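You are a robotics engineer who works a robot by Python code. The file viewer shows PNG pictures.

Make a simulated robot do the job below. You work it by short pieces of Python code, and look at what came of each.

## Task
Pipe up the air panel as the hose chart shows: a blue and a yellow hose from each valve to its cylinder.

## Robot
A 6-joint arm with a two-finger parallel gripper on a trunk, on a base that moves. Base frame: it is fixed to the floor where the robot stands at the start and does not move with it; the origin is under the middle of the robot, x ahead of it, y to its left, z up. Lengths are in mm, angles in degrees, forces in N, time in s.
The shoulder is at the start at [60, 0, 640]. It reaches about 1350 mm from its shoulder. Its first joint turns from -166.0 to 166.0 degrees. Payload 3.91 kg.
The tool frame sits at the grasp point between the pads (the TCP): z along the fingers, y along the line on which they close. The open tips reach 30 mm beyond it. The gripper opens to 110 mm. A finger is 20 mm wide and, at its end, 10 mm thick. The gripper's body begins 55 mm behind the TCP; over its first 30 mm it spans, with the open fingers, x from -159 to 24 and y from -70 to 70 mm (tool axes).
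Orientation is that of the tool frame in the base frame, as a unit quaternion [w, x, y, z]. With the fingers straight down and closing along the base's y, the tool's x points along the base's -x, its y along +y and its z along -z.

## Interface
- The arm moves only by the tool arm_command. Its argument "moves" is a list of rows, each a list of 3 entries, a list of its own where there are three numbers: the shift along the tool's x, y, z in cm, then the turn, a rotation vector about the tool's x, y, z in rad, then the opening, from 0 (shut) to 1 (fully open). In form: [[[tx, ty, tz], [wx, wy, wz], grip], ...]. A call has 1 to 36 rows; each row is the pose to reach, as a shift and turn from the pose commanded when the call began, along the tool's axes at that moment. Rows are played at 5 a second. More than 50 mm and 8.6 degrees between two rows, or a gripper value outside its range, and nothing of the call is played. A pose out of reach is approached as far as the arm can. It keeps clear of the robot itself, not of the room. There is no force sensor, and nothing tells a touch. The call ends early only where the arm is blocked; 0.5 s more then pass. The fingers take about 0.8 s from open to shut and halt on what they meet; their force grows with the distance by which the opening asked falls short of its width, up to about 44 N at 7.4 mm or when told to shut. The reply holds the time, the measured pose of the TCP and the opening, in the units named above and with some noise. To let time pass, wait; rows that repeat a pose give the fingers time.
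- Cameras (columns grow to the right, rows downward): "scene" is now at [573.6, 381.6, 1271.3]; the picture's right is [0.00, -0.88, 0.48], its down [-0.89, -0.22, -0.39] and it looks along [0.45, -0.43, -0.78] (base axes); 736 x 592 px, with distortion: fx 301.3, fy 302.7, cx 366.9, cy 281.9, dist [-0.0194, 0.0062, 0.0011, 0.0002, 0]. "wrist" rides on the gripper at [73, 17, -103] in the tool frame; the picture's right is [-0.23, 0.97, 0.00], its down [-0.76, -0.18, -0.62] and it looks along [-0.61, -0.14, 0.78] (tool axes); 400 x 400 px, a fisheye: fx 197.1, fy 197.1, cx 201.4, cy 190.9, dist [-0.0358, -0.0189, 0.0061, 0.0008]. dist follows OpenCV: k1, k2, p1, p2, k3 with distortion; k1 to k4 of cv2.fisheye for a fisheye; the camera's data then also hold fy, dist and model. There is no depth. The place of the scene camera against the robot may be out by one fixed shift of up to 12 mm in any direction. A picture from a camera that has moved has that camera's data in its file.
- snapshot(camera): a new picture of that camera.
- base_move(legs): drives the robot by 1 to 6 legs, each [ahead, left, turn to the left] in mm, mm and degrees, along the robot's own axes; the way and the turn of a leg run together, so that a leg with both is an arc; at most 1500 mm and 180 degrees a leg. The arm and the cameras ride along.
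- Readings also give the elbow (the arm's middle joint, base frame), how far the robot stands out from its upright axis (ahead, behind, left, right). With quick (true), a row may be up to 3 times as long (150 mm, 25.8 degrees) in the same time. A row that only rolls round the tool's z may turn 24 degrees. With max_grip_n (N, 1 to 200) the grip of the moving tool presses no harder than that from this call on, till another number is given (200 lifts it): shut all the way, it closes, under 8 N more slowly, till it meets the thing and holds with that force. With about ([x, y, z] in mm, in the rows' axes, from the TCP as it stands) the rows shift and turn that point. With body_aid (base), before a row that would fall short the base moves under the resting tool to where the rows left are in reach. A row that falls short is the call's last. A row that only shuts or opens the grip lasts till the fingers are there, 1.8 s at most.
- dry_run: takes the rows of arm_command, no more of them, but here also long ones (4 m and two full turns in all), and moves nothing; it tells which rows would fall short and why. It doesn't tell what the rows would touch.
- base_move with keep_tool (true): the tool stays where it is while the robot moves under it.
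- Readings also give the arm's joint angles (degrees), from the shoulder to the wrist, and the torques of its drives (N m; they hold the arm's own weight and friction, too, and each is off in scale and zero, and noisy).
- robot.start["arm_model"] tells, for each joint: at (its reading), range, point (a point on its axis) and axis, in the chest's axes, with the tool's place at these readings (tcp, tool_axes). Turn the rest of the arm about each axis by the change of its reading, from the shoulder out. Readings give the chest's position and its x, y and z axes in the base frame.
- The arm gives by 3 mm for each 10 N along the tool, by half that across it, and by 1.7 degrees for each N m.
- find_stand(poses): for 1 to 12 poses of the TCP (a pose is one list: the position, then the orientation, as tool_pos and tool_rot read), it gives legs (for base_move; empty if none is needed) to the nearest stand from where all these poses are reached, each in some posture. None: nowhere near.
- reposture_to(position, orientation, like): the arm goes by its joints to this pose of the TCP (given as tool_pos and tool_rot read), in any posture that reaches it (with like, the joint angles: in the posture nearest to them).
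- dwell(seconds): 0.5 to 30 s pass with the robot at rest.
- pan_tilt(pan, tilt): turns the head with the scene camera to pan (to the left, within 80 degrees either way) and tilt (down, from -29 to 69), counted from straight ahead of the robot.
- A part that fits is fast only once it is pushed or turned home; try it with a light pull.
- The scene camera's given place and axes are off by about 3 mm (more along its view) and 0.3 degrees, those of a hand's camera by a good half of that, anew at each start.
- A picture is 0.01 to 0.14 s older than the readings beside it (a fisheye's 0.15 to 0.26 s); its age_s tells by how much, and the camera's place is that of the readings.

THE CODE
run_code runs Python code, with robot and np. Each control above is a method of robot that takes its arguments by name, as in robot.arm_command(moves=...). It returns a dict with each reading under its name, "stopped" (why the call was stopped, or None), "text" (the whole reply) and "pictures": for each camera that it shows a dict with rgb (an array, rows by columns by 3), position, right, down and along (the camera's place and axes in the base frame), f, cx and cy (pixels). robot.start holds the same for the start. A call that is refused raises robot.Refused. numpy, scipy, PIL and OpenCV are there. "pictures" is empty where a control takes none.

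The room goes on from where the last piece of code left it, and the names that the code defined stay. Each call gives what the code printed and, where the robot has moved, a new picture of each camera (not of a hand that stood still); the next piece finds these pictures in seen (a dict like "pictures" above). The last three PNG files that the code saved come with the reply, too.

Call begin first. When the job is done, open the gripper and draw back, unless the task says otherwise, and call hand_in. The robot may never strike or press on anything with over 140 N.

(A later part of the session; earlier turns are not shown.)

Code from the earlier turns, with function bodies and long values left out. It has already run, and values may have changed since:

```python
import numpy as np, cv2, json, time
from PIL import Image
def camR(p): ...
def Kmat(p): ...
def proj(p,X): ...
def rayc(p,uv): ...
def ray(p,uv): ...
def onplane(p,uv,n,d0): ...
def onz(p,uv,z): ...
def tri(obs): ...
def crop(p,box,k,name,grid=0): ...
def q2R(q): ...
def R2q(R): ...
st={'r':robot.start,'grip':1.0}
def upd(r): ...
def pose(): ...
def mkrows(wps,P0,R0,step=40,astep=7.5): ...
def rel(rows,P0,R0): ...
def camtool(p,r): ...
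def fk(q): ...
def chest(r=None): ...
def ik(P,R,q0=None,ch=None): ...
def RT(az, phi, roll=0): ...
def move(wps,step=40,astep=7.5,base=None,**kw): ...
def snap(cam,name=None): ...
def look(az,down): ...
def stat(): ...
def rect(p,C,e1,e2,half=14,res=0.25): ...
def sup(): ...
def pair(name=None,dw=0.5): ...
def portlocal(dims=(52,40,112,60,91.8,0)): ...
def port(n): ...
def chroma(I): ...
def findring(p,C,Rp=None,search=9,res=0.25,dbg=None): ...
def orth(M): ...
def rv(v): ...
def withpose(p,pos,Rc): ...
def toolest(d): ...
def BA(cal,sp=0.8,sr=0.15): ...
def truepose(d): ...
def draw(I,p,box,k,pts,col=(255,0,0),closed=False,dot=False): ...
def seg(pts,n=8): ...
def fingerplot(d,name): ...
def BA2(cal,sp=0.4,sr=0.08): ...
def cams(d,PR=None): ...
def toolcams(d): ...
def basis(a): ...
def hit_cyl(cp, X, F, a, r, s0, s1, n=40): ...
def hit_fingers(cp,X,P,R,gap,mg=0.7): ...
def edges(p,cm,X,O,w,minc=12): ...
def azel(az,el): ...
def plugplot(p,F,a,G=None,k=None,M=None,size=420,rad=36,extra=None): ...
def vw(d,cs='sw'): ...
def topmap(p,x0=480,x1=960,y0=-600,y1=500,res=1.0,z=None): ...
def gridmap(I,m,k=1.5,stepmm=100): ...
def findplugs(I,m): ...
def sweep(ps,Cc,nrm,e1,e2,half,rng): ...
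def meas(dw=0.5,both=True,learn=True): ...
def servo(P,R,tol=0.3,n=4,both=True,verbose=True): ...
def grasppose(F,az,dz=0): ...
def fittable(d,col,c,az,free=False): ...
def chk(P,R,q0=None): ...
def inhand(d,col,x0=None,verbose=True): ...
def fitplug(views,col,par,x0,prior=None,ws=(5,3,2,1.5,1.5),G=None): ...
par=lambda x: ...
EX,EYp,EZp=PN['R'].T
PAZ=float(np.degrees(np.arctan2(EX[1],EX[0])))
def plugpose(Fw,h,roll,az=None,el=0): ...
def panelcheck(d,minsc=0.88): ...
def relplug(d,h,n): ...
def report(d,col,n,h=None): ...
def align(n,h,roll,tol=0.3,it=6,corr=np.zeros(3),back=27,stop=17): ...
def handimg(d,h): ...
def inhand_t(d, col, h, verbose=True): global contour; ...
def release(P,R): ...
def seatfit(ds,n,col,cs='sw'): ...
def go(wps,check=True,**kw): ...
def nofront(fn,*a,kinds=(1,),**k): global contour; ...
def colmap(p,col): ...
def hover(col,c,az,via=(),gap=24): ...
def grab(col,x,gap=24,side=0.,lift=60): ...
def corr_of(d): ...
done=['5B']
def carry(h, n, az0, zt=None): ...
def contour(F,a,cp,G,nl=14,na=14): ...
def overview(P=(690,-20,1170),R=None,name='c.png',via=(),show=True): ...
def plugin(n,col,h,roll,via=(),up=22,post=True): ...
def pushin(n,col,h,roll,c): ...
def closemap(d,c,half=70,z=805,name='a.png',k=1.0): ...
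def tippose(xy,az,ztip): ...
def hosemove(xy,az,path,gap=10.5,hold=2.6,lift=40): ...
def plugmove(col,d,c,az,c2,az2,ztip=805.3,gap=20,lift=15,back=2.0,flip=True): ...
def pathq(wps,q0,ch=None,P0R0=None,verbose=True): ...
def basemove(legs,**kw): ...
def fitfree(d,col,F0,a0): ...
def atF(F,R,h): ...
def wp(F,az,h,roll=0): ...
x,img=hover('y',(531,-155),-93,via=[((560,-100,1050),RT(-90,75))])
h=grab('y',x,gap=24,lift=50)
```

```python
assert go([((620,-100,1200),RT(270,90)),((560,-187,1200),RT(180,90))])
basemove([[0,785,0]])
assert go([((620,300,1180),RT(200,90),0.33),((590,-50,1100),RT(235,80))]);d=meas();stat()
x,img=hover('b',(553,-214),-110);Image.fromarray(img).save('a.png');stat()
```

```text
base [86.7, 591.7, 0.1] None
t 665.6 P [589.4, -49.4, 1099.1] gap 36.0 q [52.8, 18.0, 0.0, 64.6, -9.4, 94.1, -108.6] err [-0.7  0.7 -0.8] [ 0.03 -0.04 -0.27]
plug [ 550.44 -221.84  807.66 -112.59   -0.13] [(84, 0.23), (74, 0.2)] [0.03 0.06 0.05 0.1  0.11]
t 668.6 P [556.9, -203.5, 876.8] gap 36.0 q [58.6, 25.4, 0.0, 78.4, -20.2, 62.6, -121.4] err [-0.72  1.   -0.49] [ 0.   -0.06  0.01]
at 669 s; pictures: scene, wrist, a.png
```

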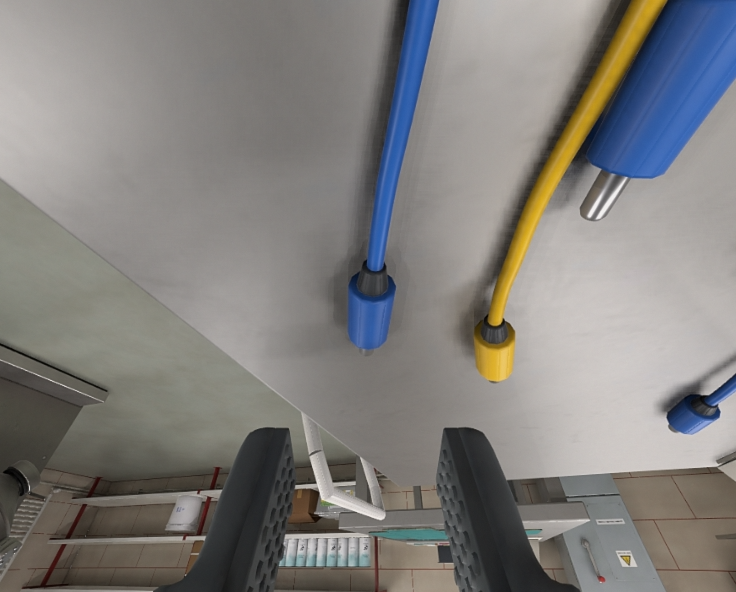

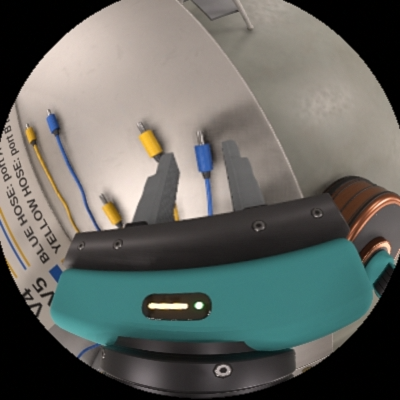

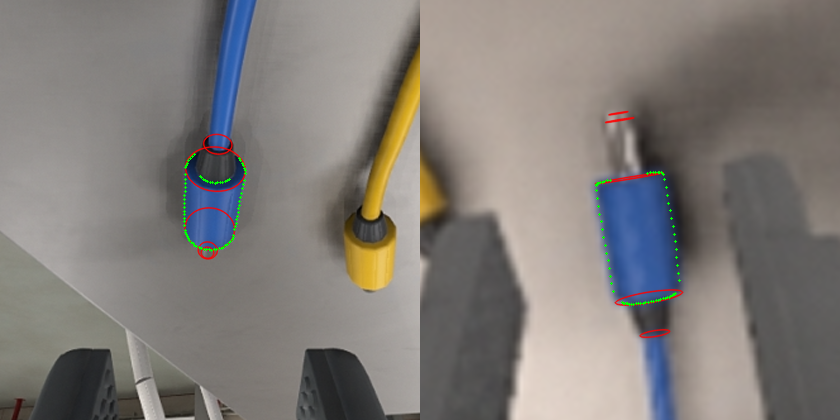

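```python
h=grab('b',x,gap=24,lift=50)
assert go([wp((545,-170,920),235,h),wp((490,0,960),200,h),wp((490,150,985),165,h),wp((580,320,1020),110,h)],step=22,astep=6);d1=meas(learn=False)
assert go([wp((720,365,1040),55,h),wp((815,305,1035),15,h),wp(port('CS_O')-70*EX+[0,0,20],PAZ,h)],step=22,astep=6);d=meas();stat()
Image.fromarray(np.hstack([d1['s']['rgb'],d['s']['rgb']])).save('a.png');print(panelcheck(d))
```

```text
grasp err [-0.74 -0.63  0.77]
in hand fwd,left,up,yaw,pitch [-0.69 -0.2   0.45 -0.12  1.66] [(64, 0.47), (36, 0.52)] gap 12.9
t 686.5 P [847.1, 275.0, 1034.5] gap 12.9 q [26.6, 10.1, 0.0, 83.3, 9.6, 67.1, 152.8] err [-0.97  1.1   0.47] [ 0.15 -0.43 -0.2 ]
[('s', 'LF_O', np.float64(0.1), np.float64(0.21)), ('s', 'LA_O', np.float64(0.12), np.float64(0.13)), ('w', 'CS_I', np.float64(0.08), np.float64(0.2))]
at 686 s; pictures: scene, wrist, a.png
```

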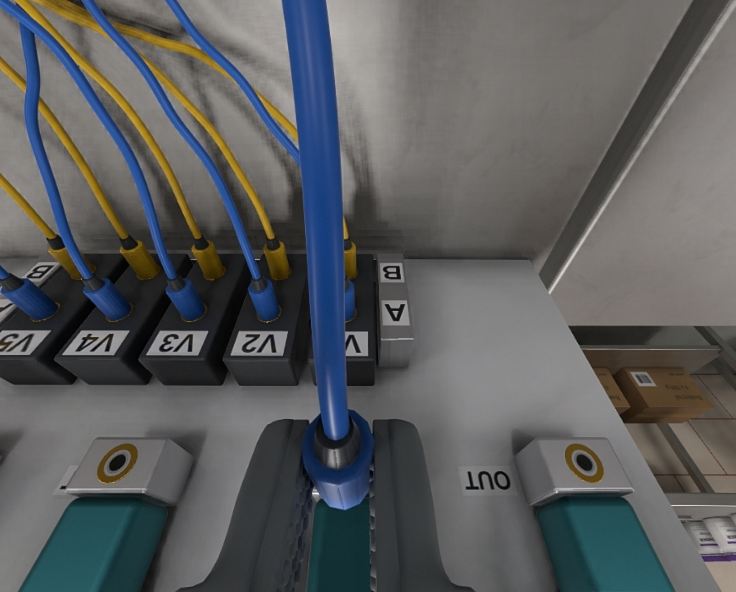

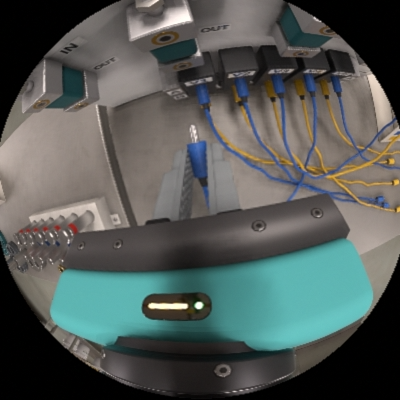

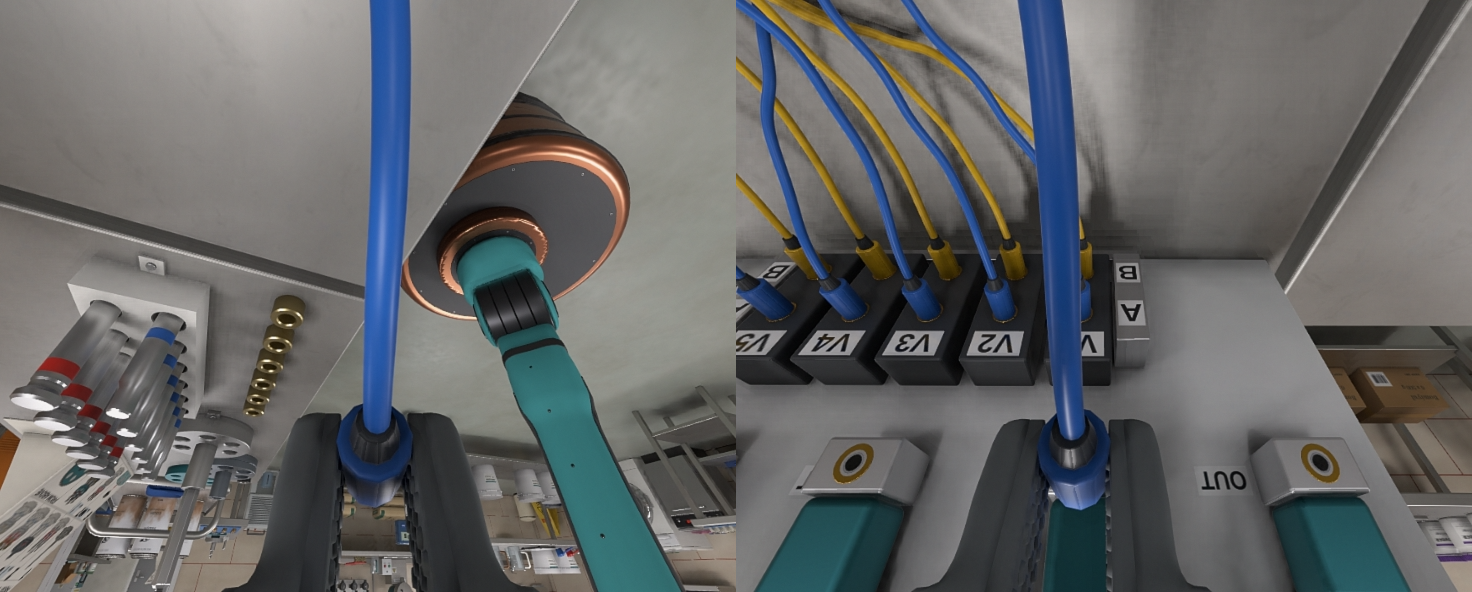

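```python
st['corr']=0.1*EYp+0.15*EZp
dv=plugin('CS_O','b',h,0,up=0)
o,L=overview(P=(690,30,1180),via=[((780,240,1130),RT(0,75))])
```

```text
in hand fwd,left,up,yaw,pitch [-0.92 -0.05  0.49 -0.12  2.06] [(74, 0.53), (36, 0.4)] gap 12.9
   rings 2 [0.2  0.17]
   tip err [-0.07  0.72 -0.06] ang [ 0.01 -0.04]
   tip err [-0.07  0.63 -0.36] ang [ 0.01 -0.04]
   tip err [ 0.57 -0.35 -0.45] ang [ 0.01 -0.03]
   tip err [-0.54 -0.09  0.15] ang [ 0.01 -0.03]
   tip in [4.83 0.15 0.31] -0.78
   push: lag 5.57 F [-0.07  0.08  0.38] [ 0.21 -0.98] -4.05
   seat [-0.04 -0.14 -0.04 -0.22 -0.37] [(72, 0.23), (48, 0.3)]
y 761,-404 az-84; y 747,-187 az-91; y 684,-218 az-91; y 591,-256 az-92; b 701,-375 az-90; b 653,-137 az-97; b 626,-170 az-109
at 708 s; pictures: scene, wrist, b.png, c.png
```

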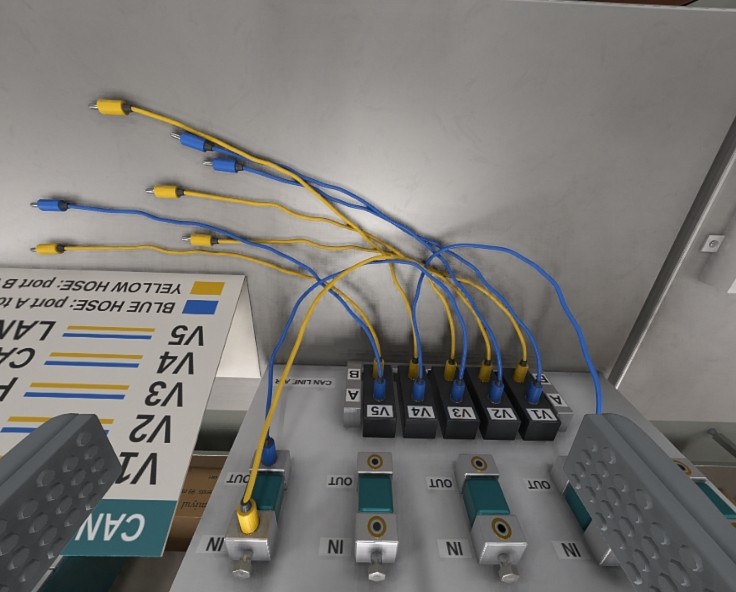

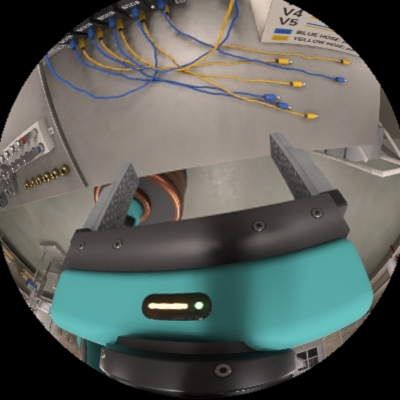

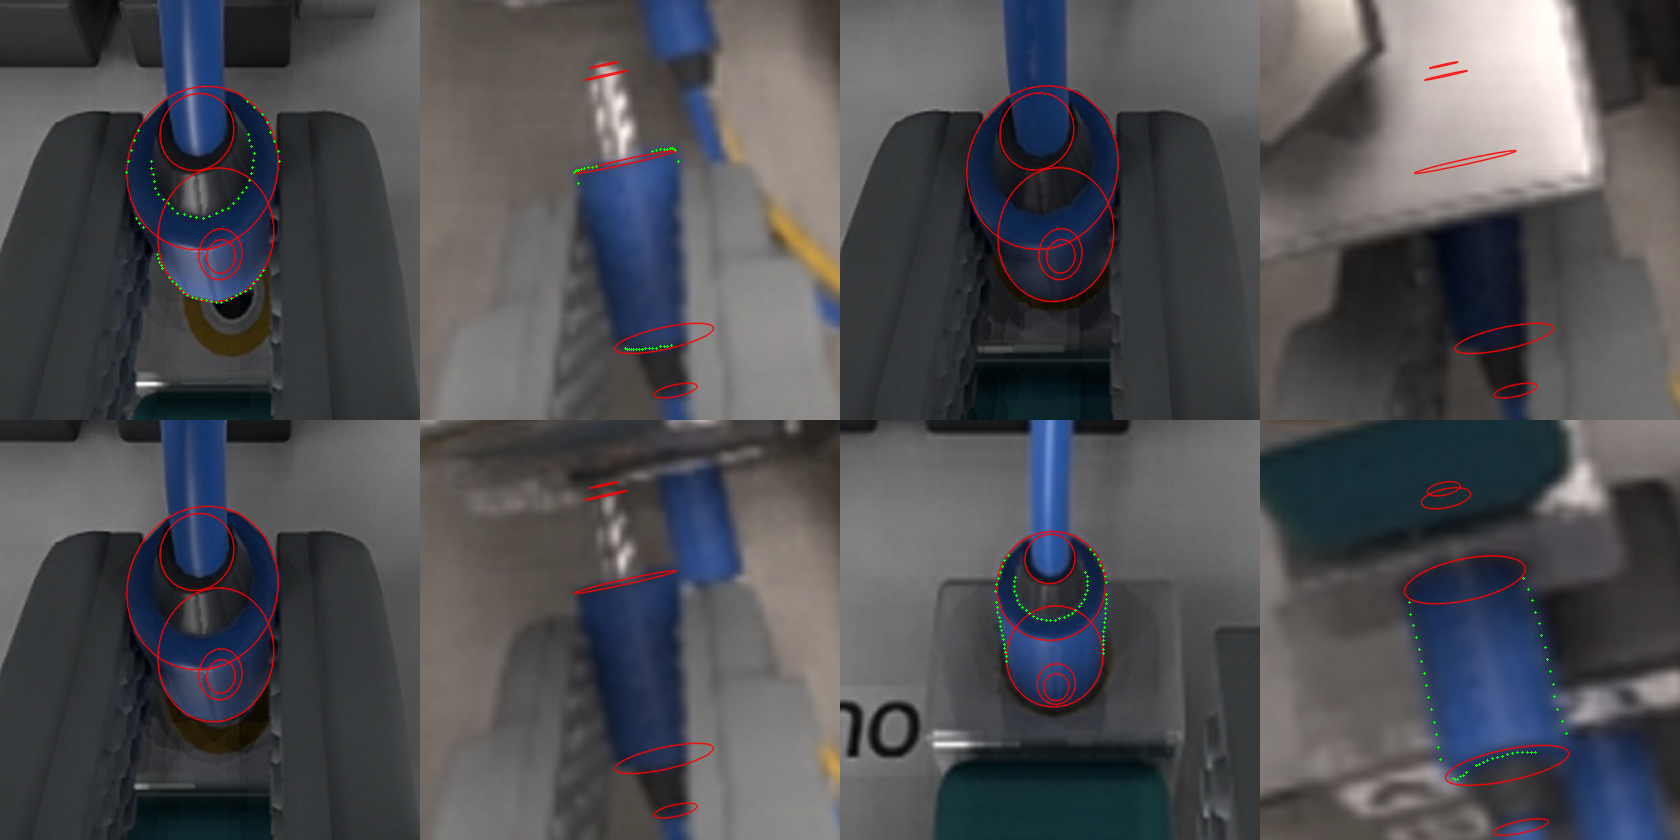

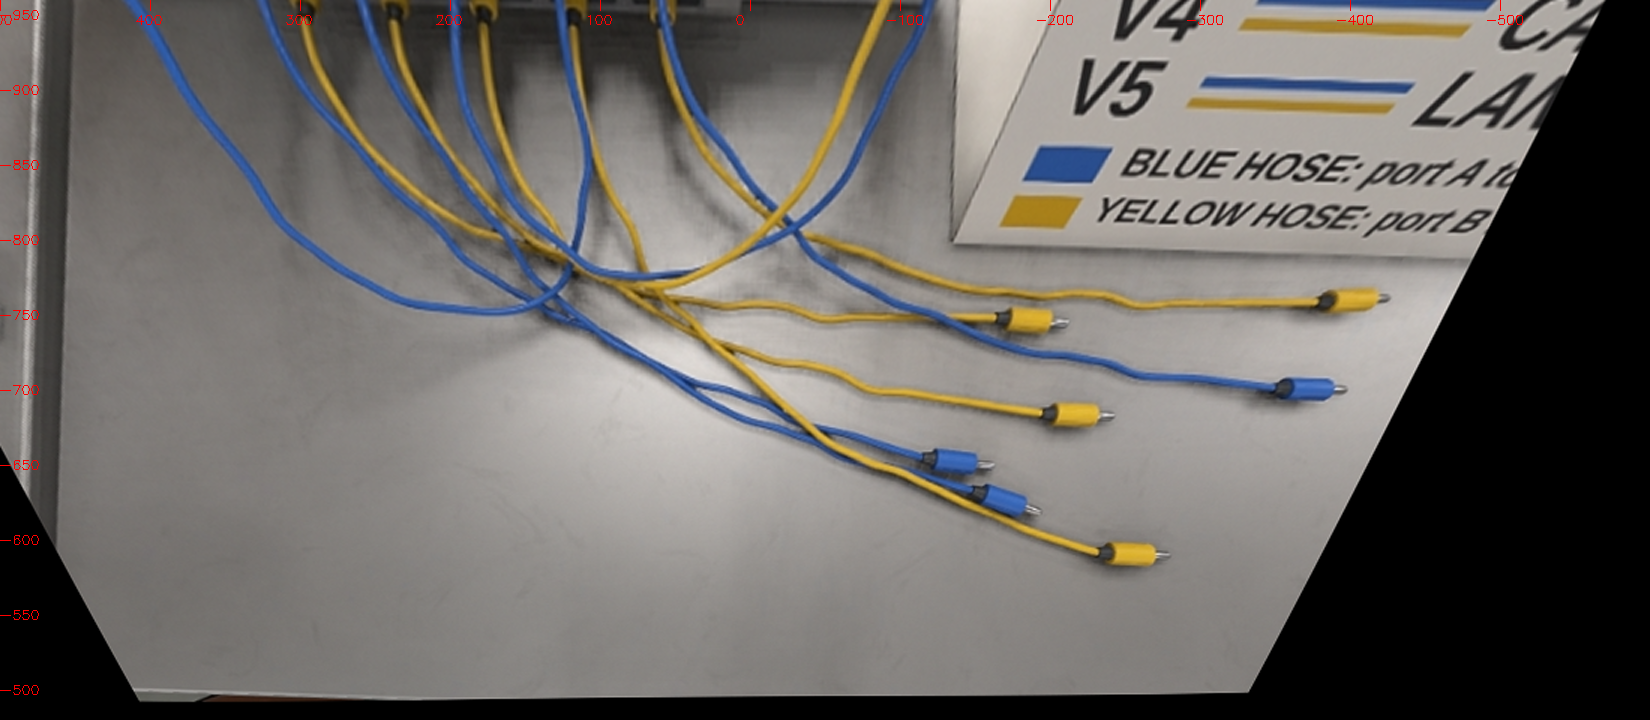

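```python
x,img=hover('y',(591,-256),-92,via=[((640,0,1150),RT(90,89)),((620,-50,1130),RT(180,88)),((600,-150,1050),RT(245,78))])
h=grab('y',x,gap=24,lift=55)
assert go([wp((560,-190,920),240,h),wp((490,0,960),200,h),wp((495,150,990),165,h),wp((590,315,1040),110,h),wp((730,350,1080),55,h),wp((815,305,1095),15,h),wp(port('CS_I')-70*EX+[0,0,30],PAZ,h)],step=22,astep=6)
dv=plugin('CS_I','y',h,0,up=24)
o,L=overview(P=(690,30,1180),via=[((780,240,1170),RT(0,75))])
```

```text
plug [ 591.15 -264.17  807.54  -92.55   -0.14] [(84, 0.23), (74, 0.2)] [0.03 0.07 0.05 0.1  0.11]
  grasp err [ 0.22  0.09 -0.19]
in hand fwd,left,up,yaw,pitch [ 0.15 -0.25  0.01 -0.42  0.15] [(62, 0.45), (32, 0.25)] gap 13.5
in hand fwd,left,up,yaw,pitch [-0.09  0.04 -0.07  0.16  0.15] [(76, 0.92), (38, 0.39)] gap 13.5
Traceback (most recent call last):
  File "code76", line 5, in <module>
    dv=plugin('CS_I','y',h,0,up=24)
  File "code46", line 12, in plugin
    assert h['rs'][0][0]>35 and h['rs'][0][1]<0.9 and abs(h['x'][4])<6,'in-hand fit poor'
           ^^^^^^^^^^^^^^^^^^^^^^^^^^^^^^^^^^^^^^^^^^^^^^^^^^^^^^^^^^^
AssertionError: in-hand fit poor
at 738 s; pictures: scene, wrist
```

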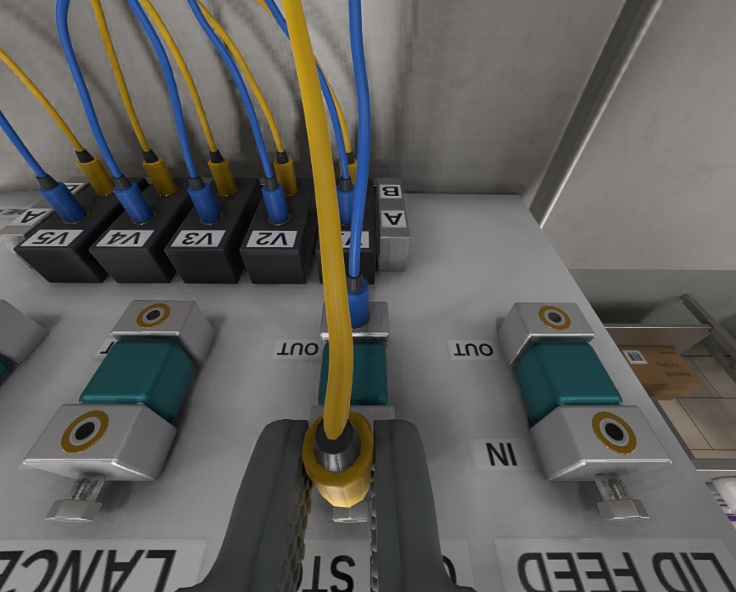

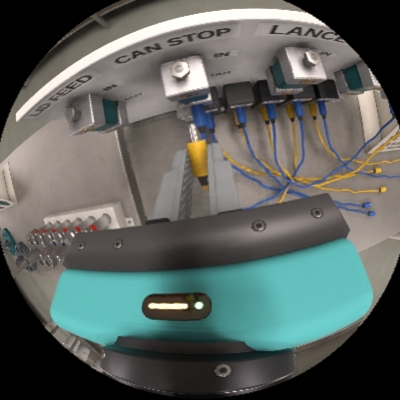

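```python
h=st['h'];c=corr_of(st['pre'])
dv=pushin('CS_I','y',h,0,c)
o,L=overview(P=(690,30,1180),via=[((780,240,1170),RT(0,75))])
```

```text
rings 4 [0.09 0.17]
   tip err [-0.52  0.51  0.41] ang [0.09 0.27]
   tip err [-0.44 -0.76  0.45] ang [ 0.08 -0.13]
   tip err [ 0.44 -0.13 -0.05] ang [ 0.08 -0.13]
   tip in [4.35 0.11 0.38] -0.79
   push: lag 5.48 F [0.02 0.13 0.52] [ 0.11 -1.11] -3.08
   seat [ 0.12 -0.17  0.28 -0.52 -0.34] [(74, 0.31), (48, 0.28)]
y 761,-404 az-83; y 747,-187 az-91; y 683,-218 az-88; b 701,-375 az-90; b 653,-137 az-96; b 617,-166 az-107
at 757 s; pictures: scene, wrist, b.png, c.png
```

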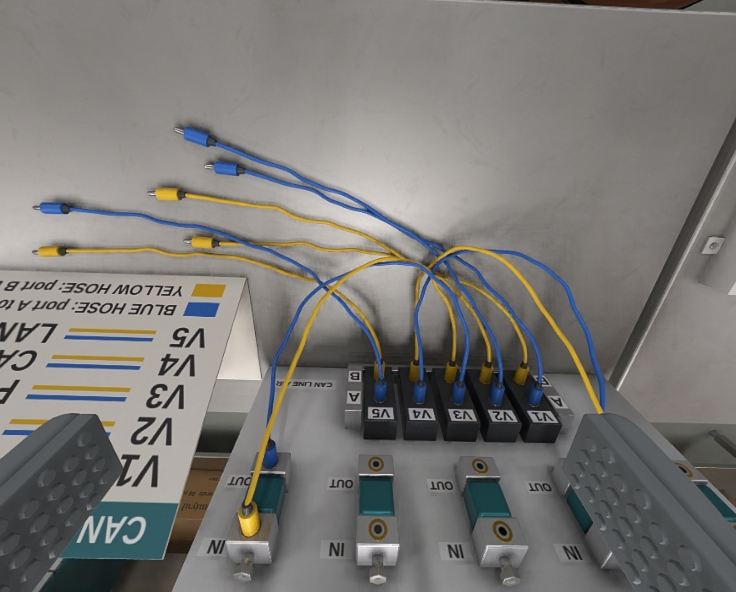

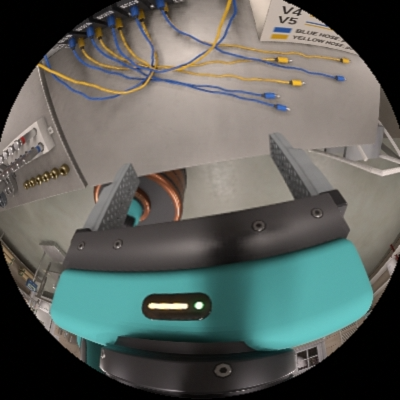

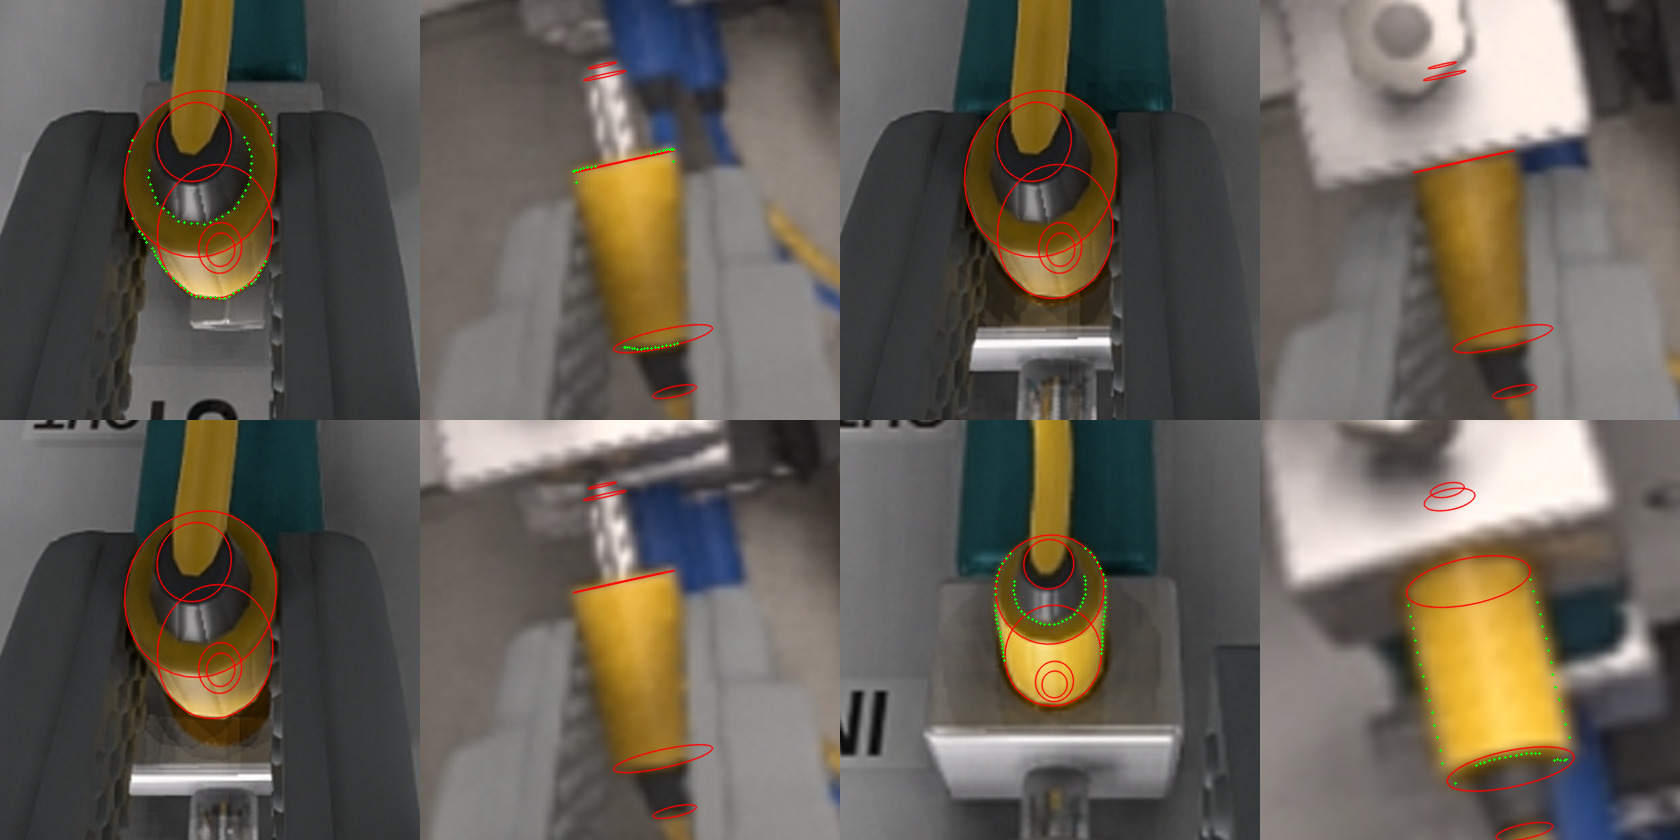

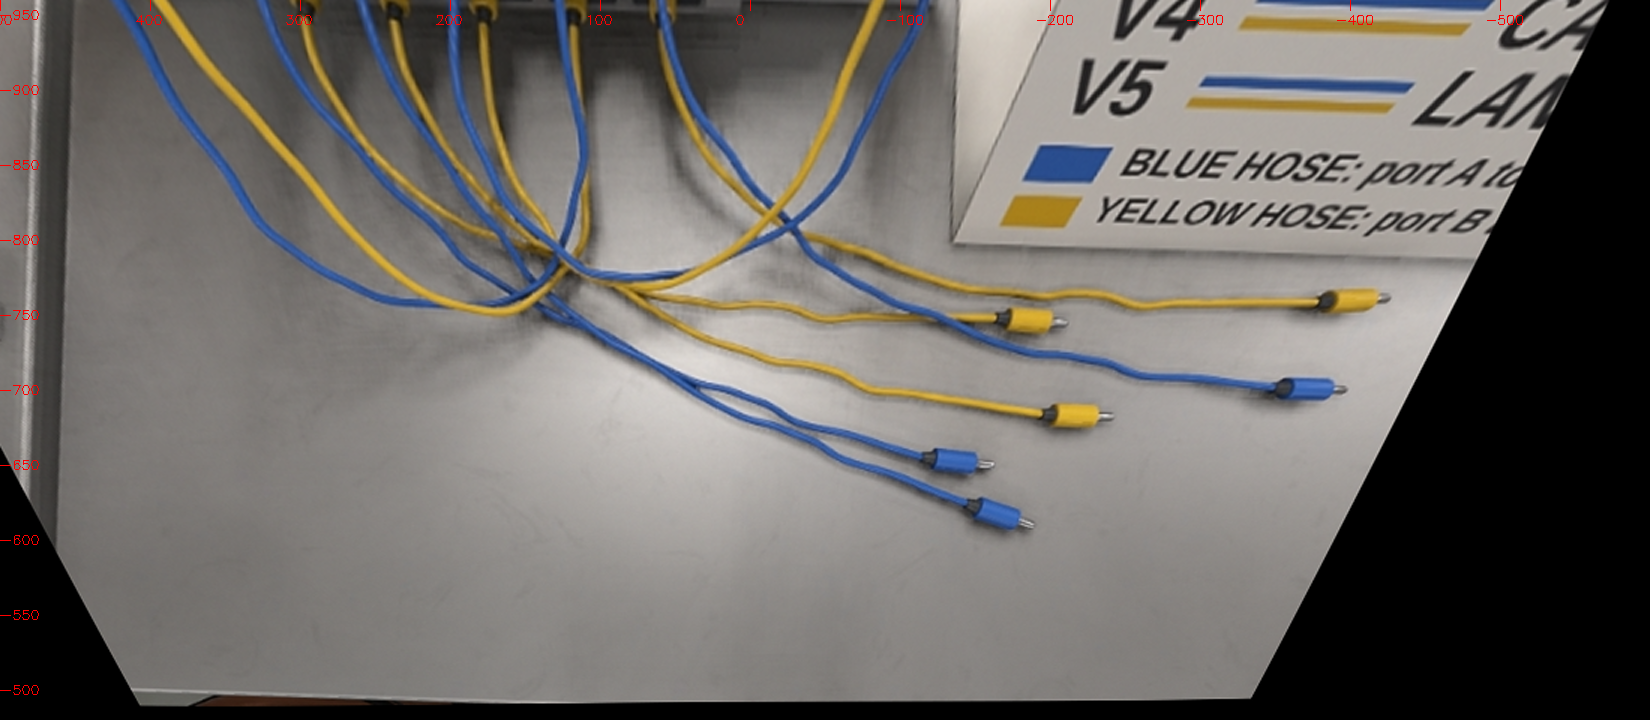

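```python
def plugin(n,col,h,roll,via=(),up=22,post=True):
    Pb,Rb=plugpose(port(n)-42*EX+[0,0,up],h,roll)
    assert go(list(via)+[(Pb,Rb)],step=25,astep=6);d=meas();h0=h;h=inhand(d,col,h['x']);st['h']=h;st['pre']=d
    assert h['rs'][0][0]>35 and h['rs'][0][1]<1.2 and abs(h['x'][4])<6 and np.abs(h['x']-h0['x'])[:3].max()<1.0,'in-hand fit poor'
    c=corr_of(d);c=st.get('corr',np.zeros(3)) if c is None else c;assert np.linalg.norm(c)<1.5;st['corr']=c
    return pushin(n,col,h,roll,c)
for n_ in ('LF_O','LF_I'):
    for roll in (0,8): print(n_,roll,chk(*plugpose(port(n_)+7*EX,h,roll),[20,10,0,80,10,70,160]))
x,img=hover('b',(617,-166),-107,via=[((640,30,1150),RT(90,89)),((620,-20,1130),RT(180,88)),((620,-100,1050),RT(240,78))])
h=grab('b',x,gap=23,lift=50)
assert go([wp((580,-100,910),235,h),wp((510,80,940),200,h),wp((505,250,965),165,h),wp((600,410,1010),110,h),wp((730,440,1040),55,h),wp((820,410,1035),15,h),wp(port('LF_O')-70*EX+[0,0,20],PAZ,h)],step=22,astep=6)
dv=plugin('LF_O','b',h,0,up=0)
o,L=overview(P=(690,60,1180),via=[((780,330,1160),RT(0,75))])
```

```text
LF_O 0 (True, array([ 15.93,  13.38,   0.  ,  81.56,   5.83,  62.81, 164.35]))
LF_O 8 (True, array([ 18.16,  14.17,   0.  ,  80.7 ,  14.53,  65.46, 161.61]))
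LF_I 0 (True, array([ 15.91,  13.7 ,   0.  ,  74.86,   5.54,  69.16, 165.06]))
LF_I 8 (True, array([ 18.14,  14.5 ,   0.  ,  73.98,  13.9 ,  71.64, 163.31]))
plug [ 614.73 -174.89  807.6  -108.68   -0.16] [(84, 0.25), (74, 0.22)] [0.03 0.07 0.05 0.1  0.11]
  grasp err [-0.33  0.17 -0.24]
in hand fwd,left,up,yaw,pitch [-0.   -0.09  0.31  0.16  0.4 ] [(64, 0.44), (37, 0.38)] gap 13.3
in hand fwd,left,up,yaw,pitch [-0.3   0.17  0.28  0.47  0.6 ] [(75, 0.52), (37, 0.33)] gap 13.3
   tip err [-0.29  0.25 -0.03] ang [-0.08 -0.15]
   tip in [4.24 0.29 0.4 ] -0.92
   push: lag 5.54 F [-0.04  0.3   0.57] [-0.03 -0.99] -3.21
   seat [-0.04 -0.02  0.09 -0.62 -0.64] [(74, 0.25), (49, 0.28)]
y 761,-404 az-83; y 747,-187 az-93; y 683,-218 az-90; b 701,-375 az-91; b 667,-134 az-96
at 800 s; pictures: scene, wrist, b.png, c.png
```

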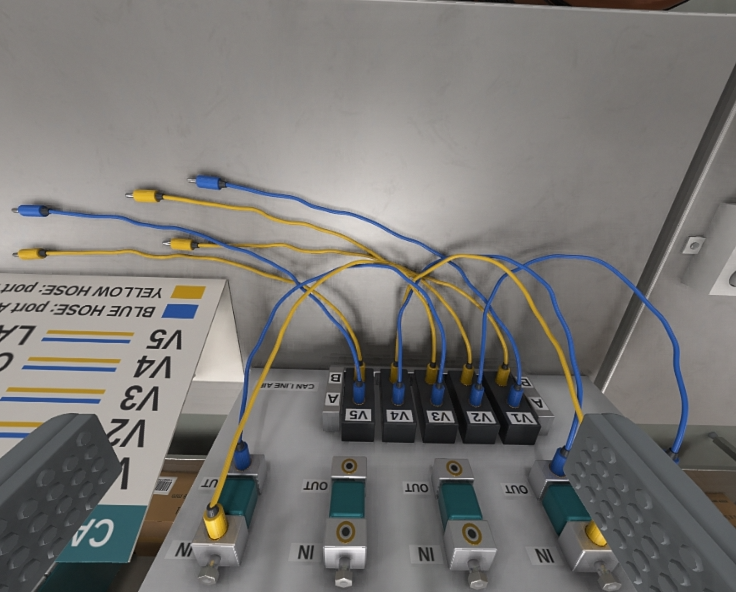

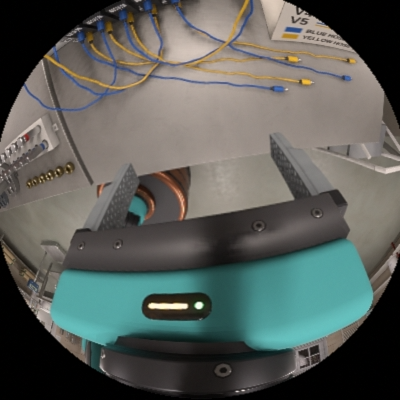

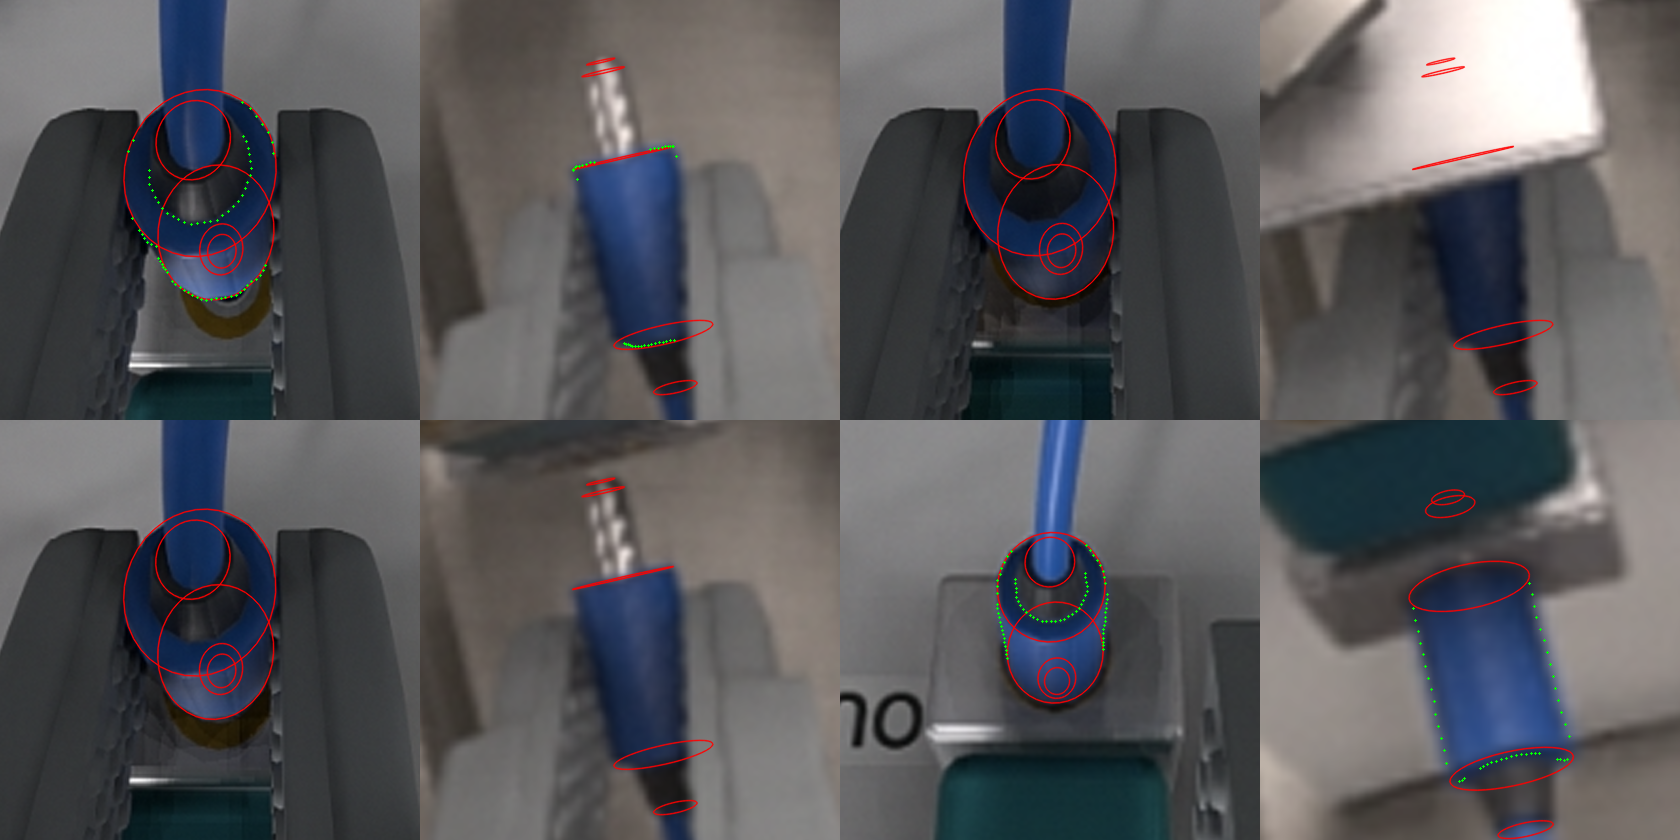

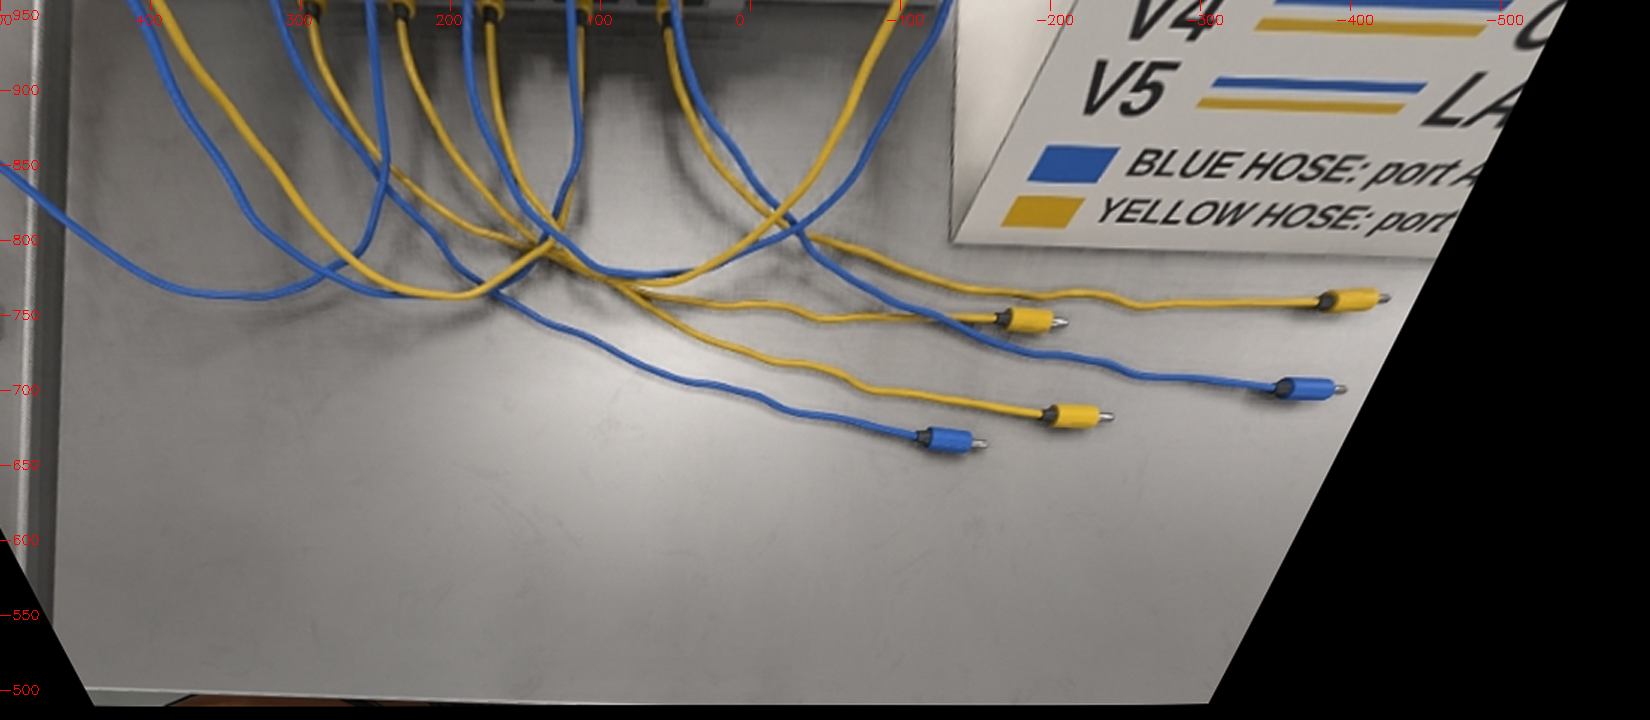

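```python
print(done); stat()
def tostand(y,x=85):
    bx,by,_=st['r']['robot x, y, heading'];P,R=pose()
    az=np.degrees(np.arctan2(R[1,0],R[0,0]));q7=st['r']['joint angles'][6]
    mid=90 if q7>0 else 270
    assert go([((650,(P[1]+by)/2,1200),RT(mid,88)),((560,by,1200),RT(180,90),0.33)])
    basemove([[float(x-bx),float(y-by),0]])
tostand(-130)
x,img=hover('b',(667,-134),-96,via=[((640,-120,1080),RT(250,78))]);Image.fromarray(img).save('a.png');stat()
```

```text
['5B', '1B', '5A', '2B', '1A', '2A', '4B', '4A', '3B', '3A', 'PU_O', 'PU_I', 'CS_O', 'CS_I', 'LF_O']
t 799.8 P [689.8, 59.6, 1178.5] gap 110.0 q [44.4, 19.9, 0.0, 52.8, 0.4, 106.4, 135.8] err [-0.82  0.7  -1.3 ] [ 0.02  0.18 -0.14]
base [83.3, -126.2, 0.1] None
plug [ 666.28 -143.4   807.6   -97.1    -0.16] [(84, 0.23), (74, 0.17)] [0.03 0.07 0.05 0.1  0.11]
t 815.8 P [670.2, -122.8, 876.3] gap 36.8 q [-8.6, -3.0, 0.0, 115.5, -23.2, 74.6, -67.7] err [ 2.3  -0.67 -0.08] [-0.04 -0.18  0.25]
at 816 s; pictures: scene, wrist, a.png
```

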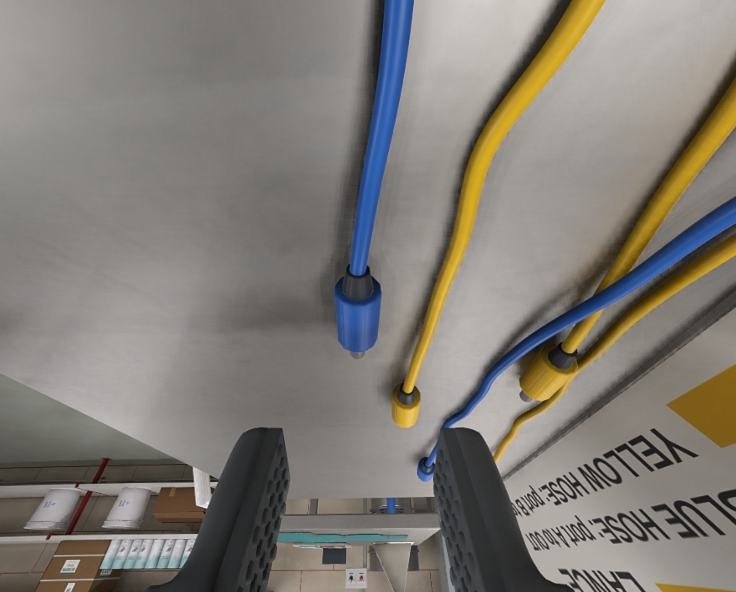

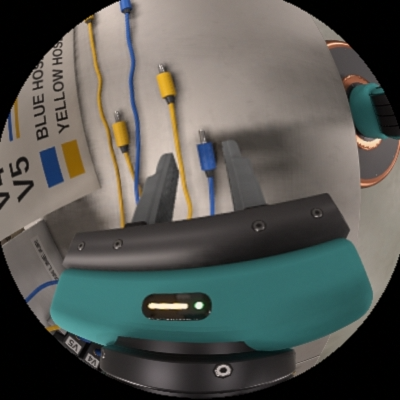

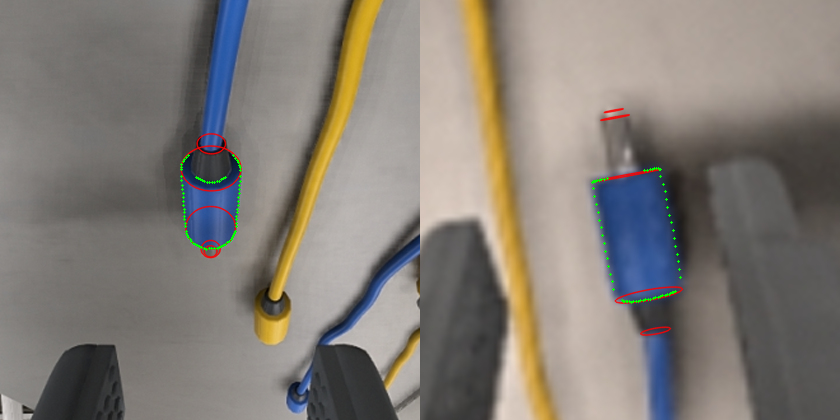

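```python
h=grab('b',x,gap=21,side=-1.0,lift=45)
assert go([wp((655,-95,950),270,h),wp((700,-40,1020),300,h)],step=20,astep=6);d1=meas(learn=False)
assert go([wp((790,20,1030),335,h),wp(port('CL_O')-70*EX+[0,0,20],PAZ,h)],step=20,astep=6);d=meas();stat()
Image.fromarray(np.hstack([d1['s']['rgb'],d['s']['rgb']])).save('a.png');print(panelcheck(d));inhand(d,'b',h['x']);
```

```text
grasp err [-0.3   0.21  1.4 ]
  again 0.3013125771096157
in hand fwd,left,up,yaw,pitch [ 0.07 -0.26  0.07 -0.53  0.5 ] [(61, 0.37), (34, 0.36)] gap 13.5
t 829.2 P [839.4, 50.6, 1035.3] gap 13.5 q [-15.8, 4.2, 0.0, 90.8, -7.0, 63.0, -160.9] err [-0.01  1.03  1.19] [ 0.23 -0.29  0.01]
[('s', 'LA_O', np.float64(0.05), np.float64(0.11)), ('w', 'CL_I', np.float64(0.07), np.float64(0.01))]
in hand fwd,left,up,yaw,pitch [ 0.02 -0.17  0.07 -0.84  0.53] [(73, 0.49), (33, 0.35)] gap 13.5
at 829 s; pictures: scene, wrist, a.png
```

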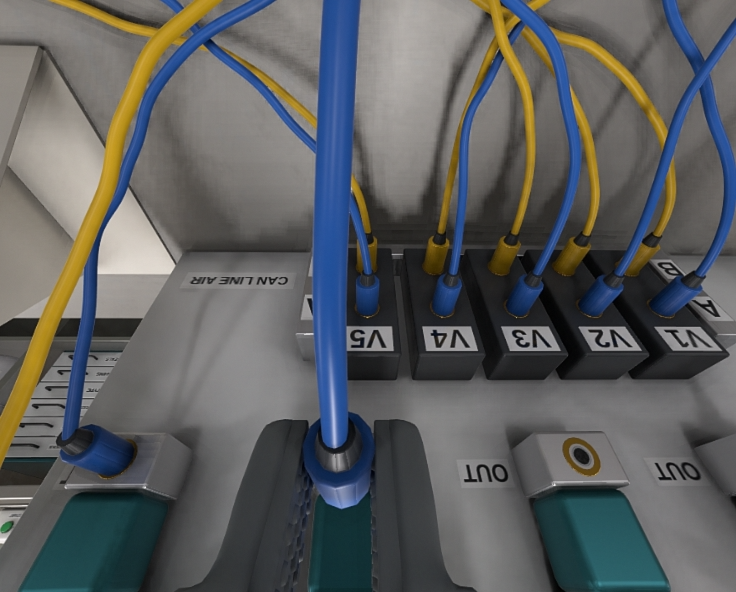

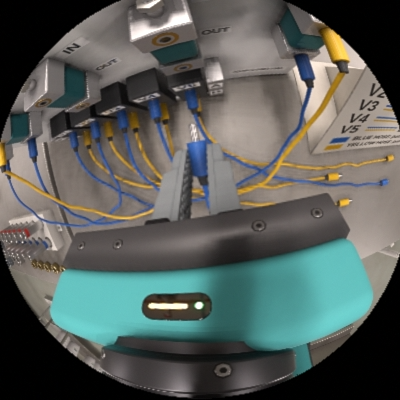

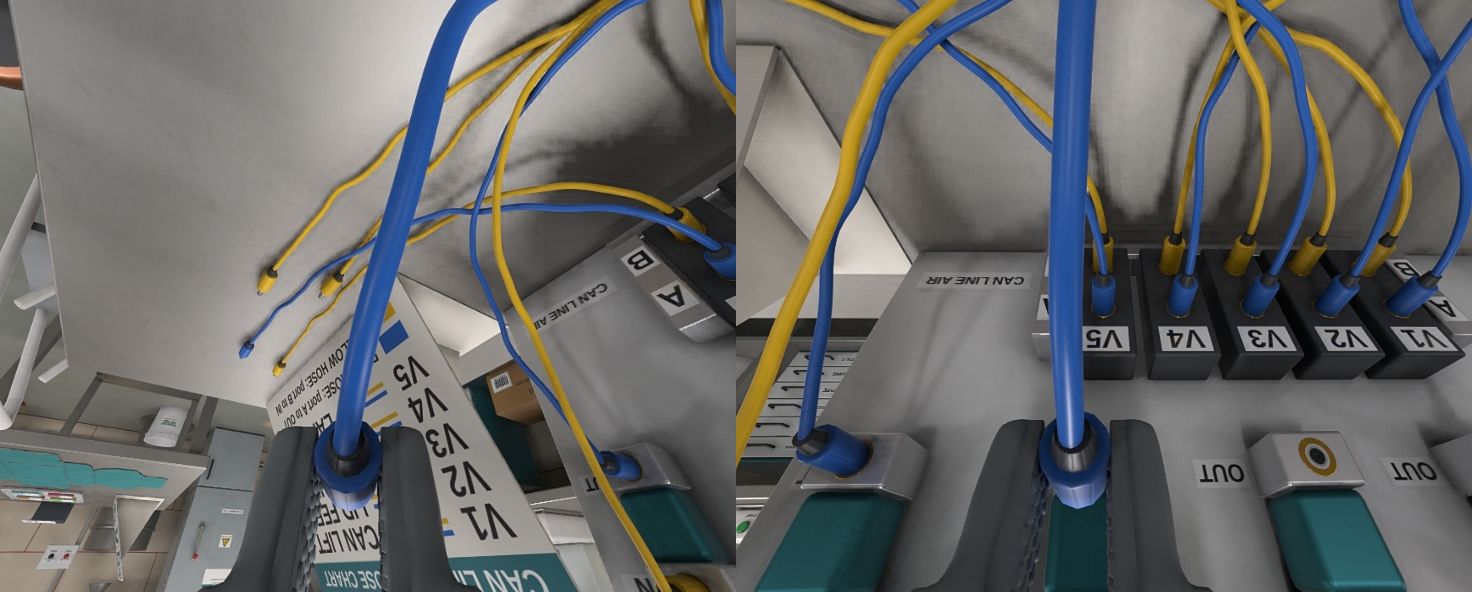

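```python
st['corr']=0.03*EYp+0.08*EZp
dv=plugin('CL_O','b',h,0,up=0)
o,L=overview(P=(690,40,1180),via=[((780,45,1130),RT(0,75))])
```

```text
in hand fwd,left,up,yaw,pitch [ 0.   -0.13  0.07 -0.7   0.56] [(74, 0.45), (38, 0.26)] gap 13.5
   rings 1 [0.08 0.16]
   tip err [ 0.06 -0.08  0.28] ang [-0.08  0.2 ]
   tip in [3.62 0.04 0.24] -0.61
   push: lag 5.42 F [0.08 0.   0.4 ] [-0.11 -0.7 ] -3.12
   seat [-0.36 -0.04 -0.31  0.24 -1.14] [(74, 0.19), (49, 0.23)]
y 819,-193 az94; y 767,74 az92; y 761,-404 az-84; y 747,-187 az-92; y 684,-218 az-93; b 702,-375 az-89
at 844 s; pictures: scene, wrist, b.png, c.png
```

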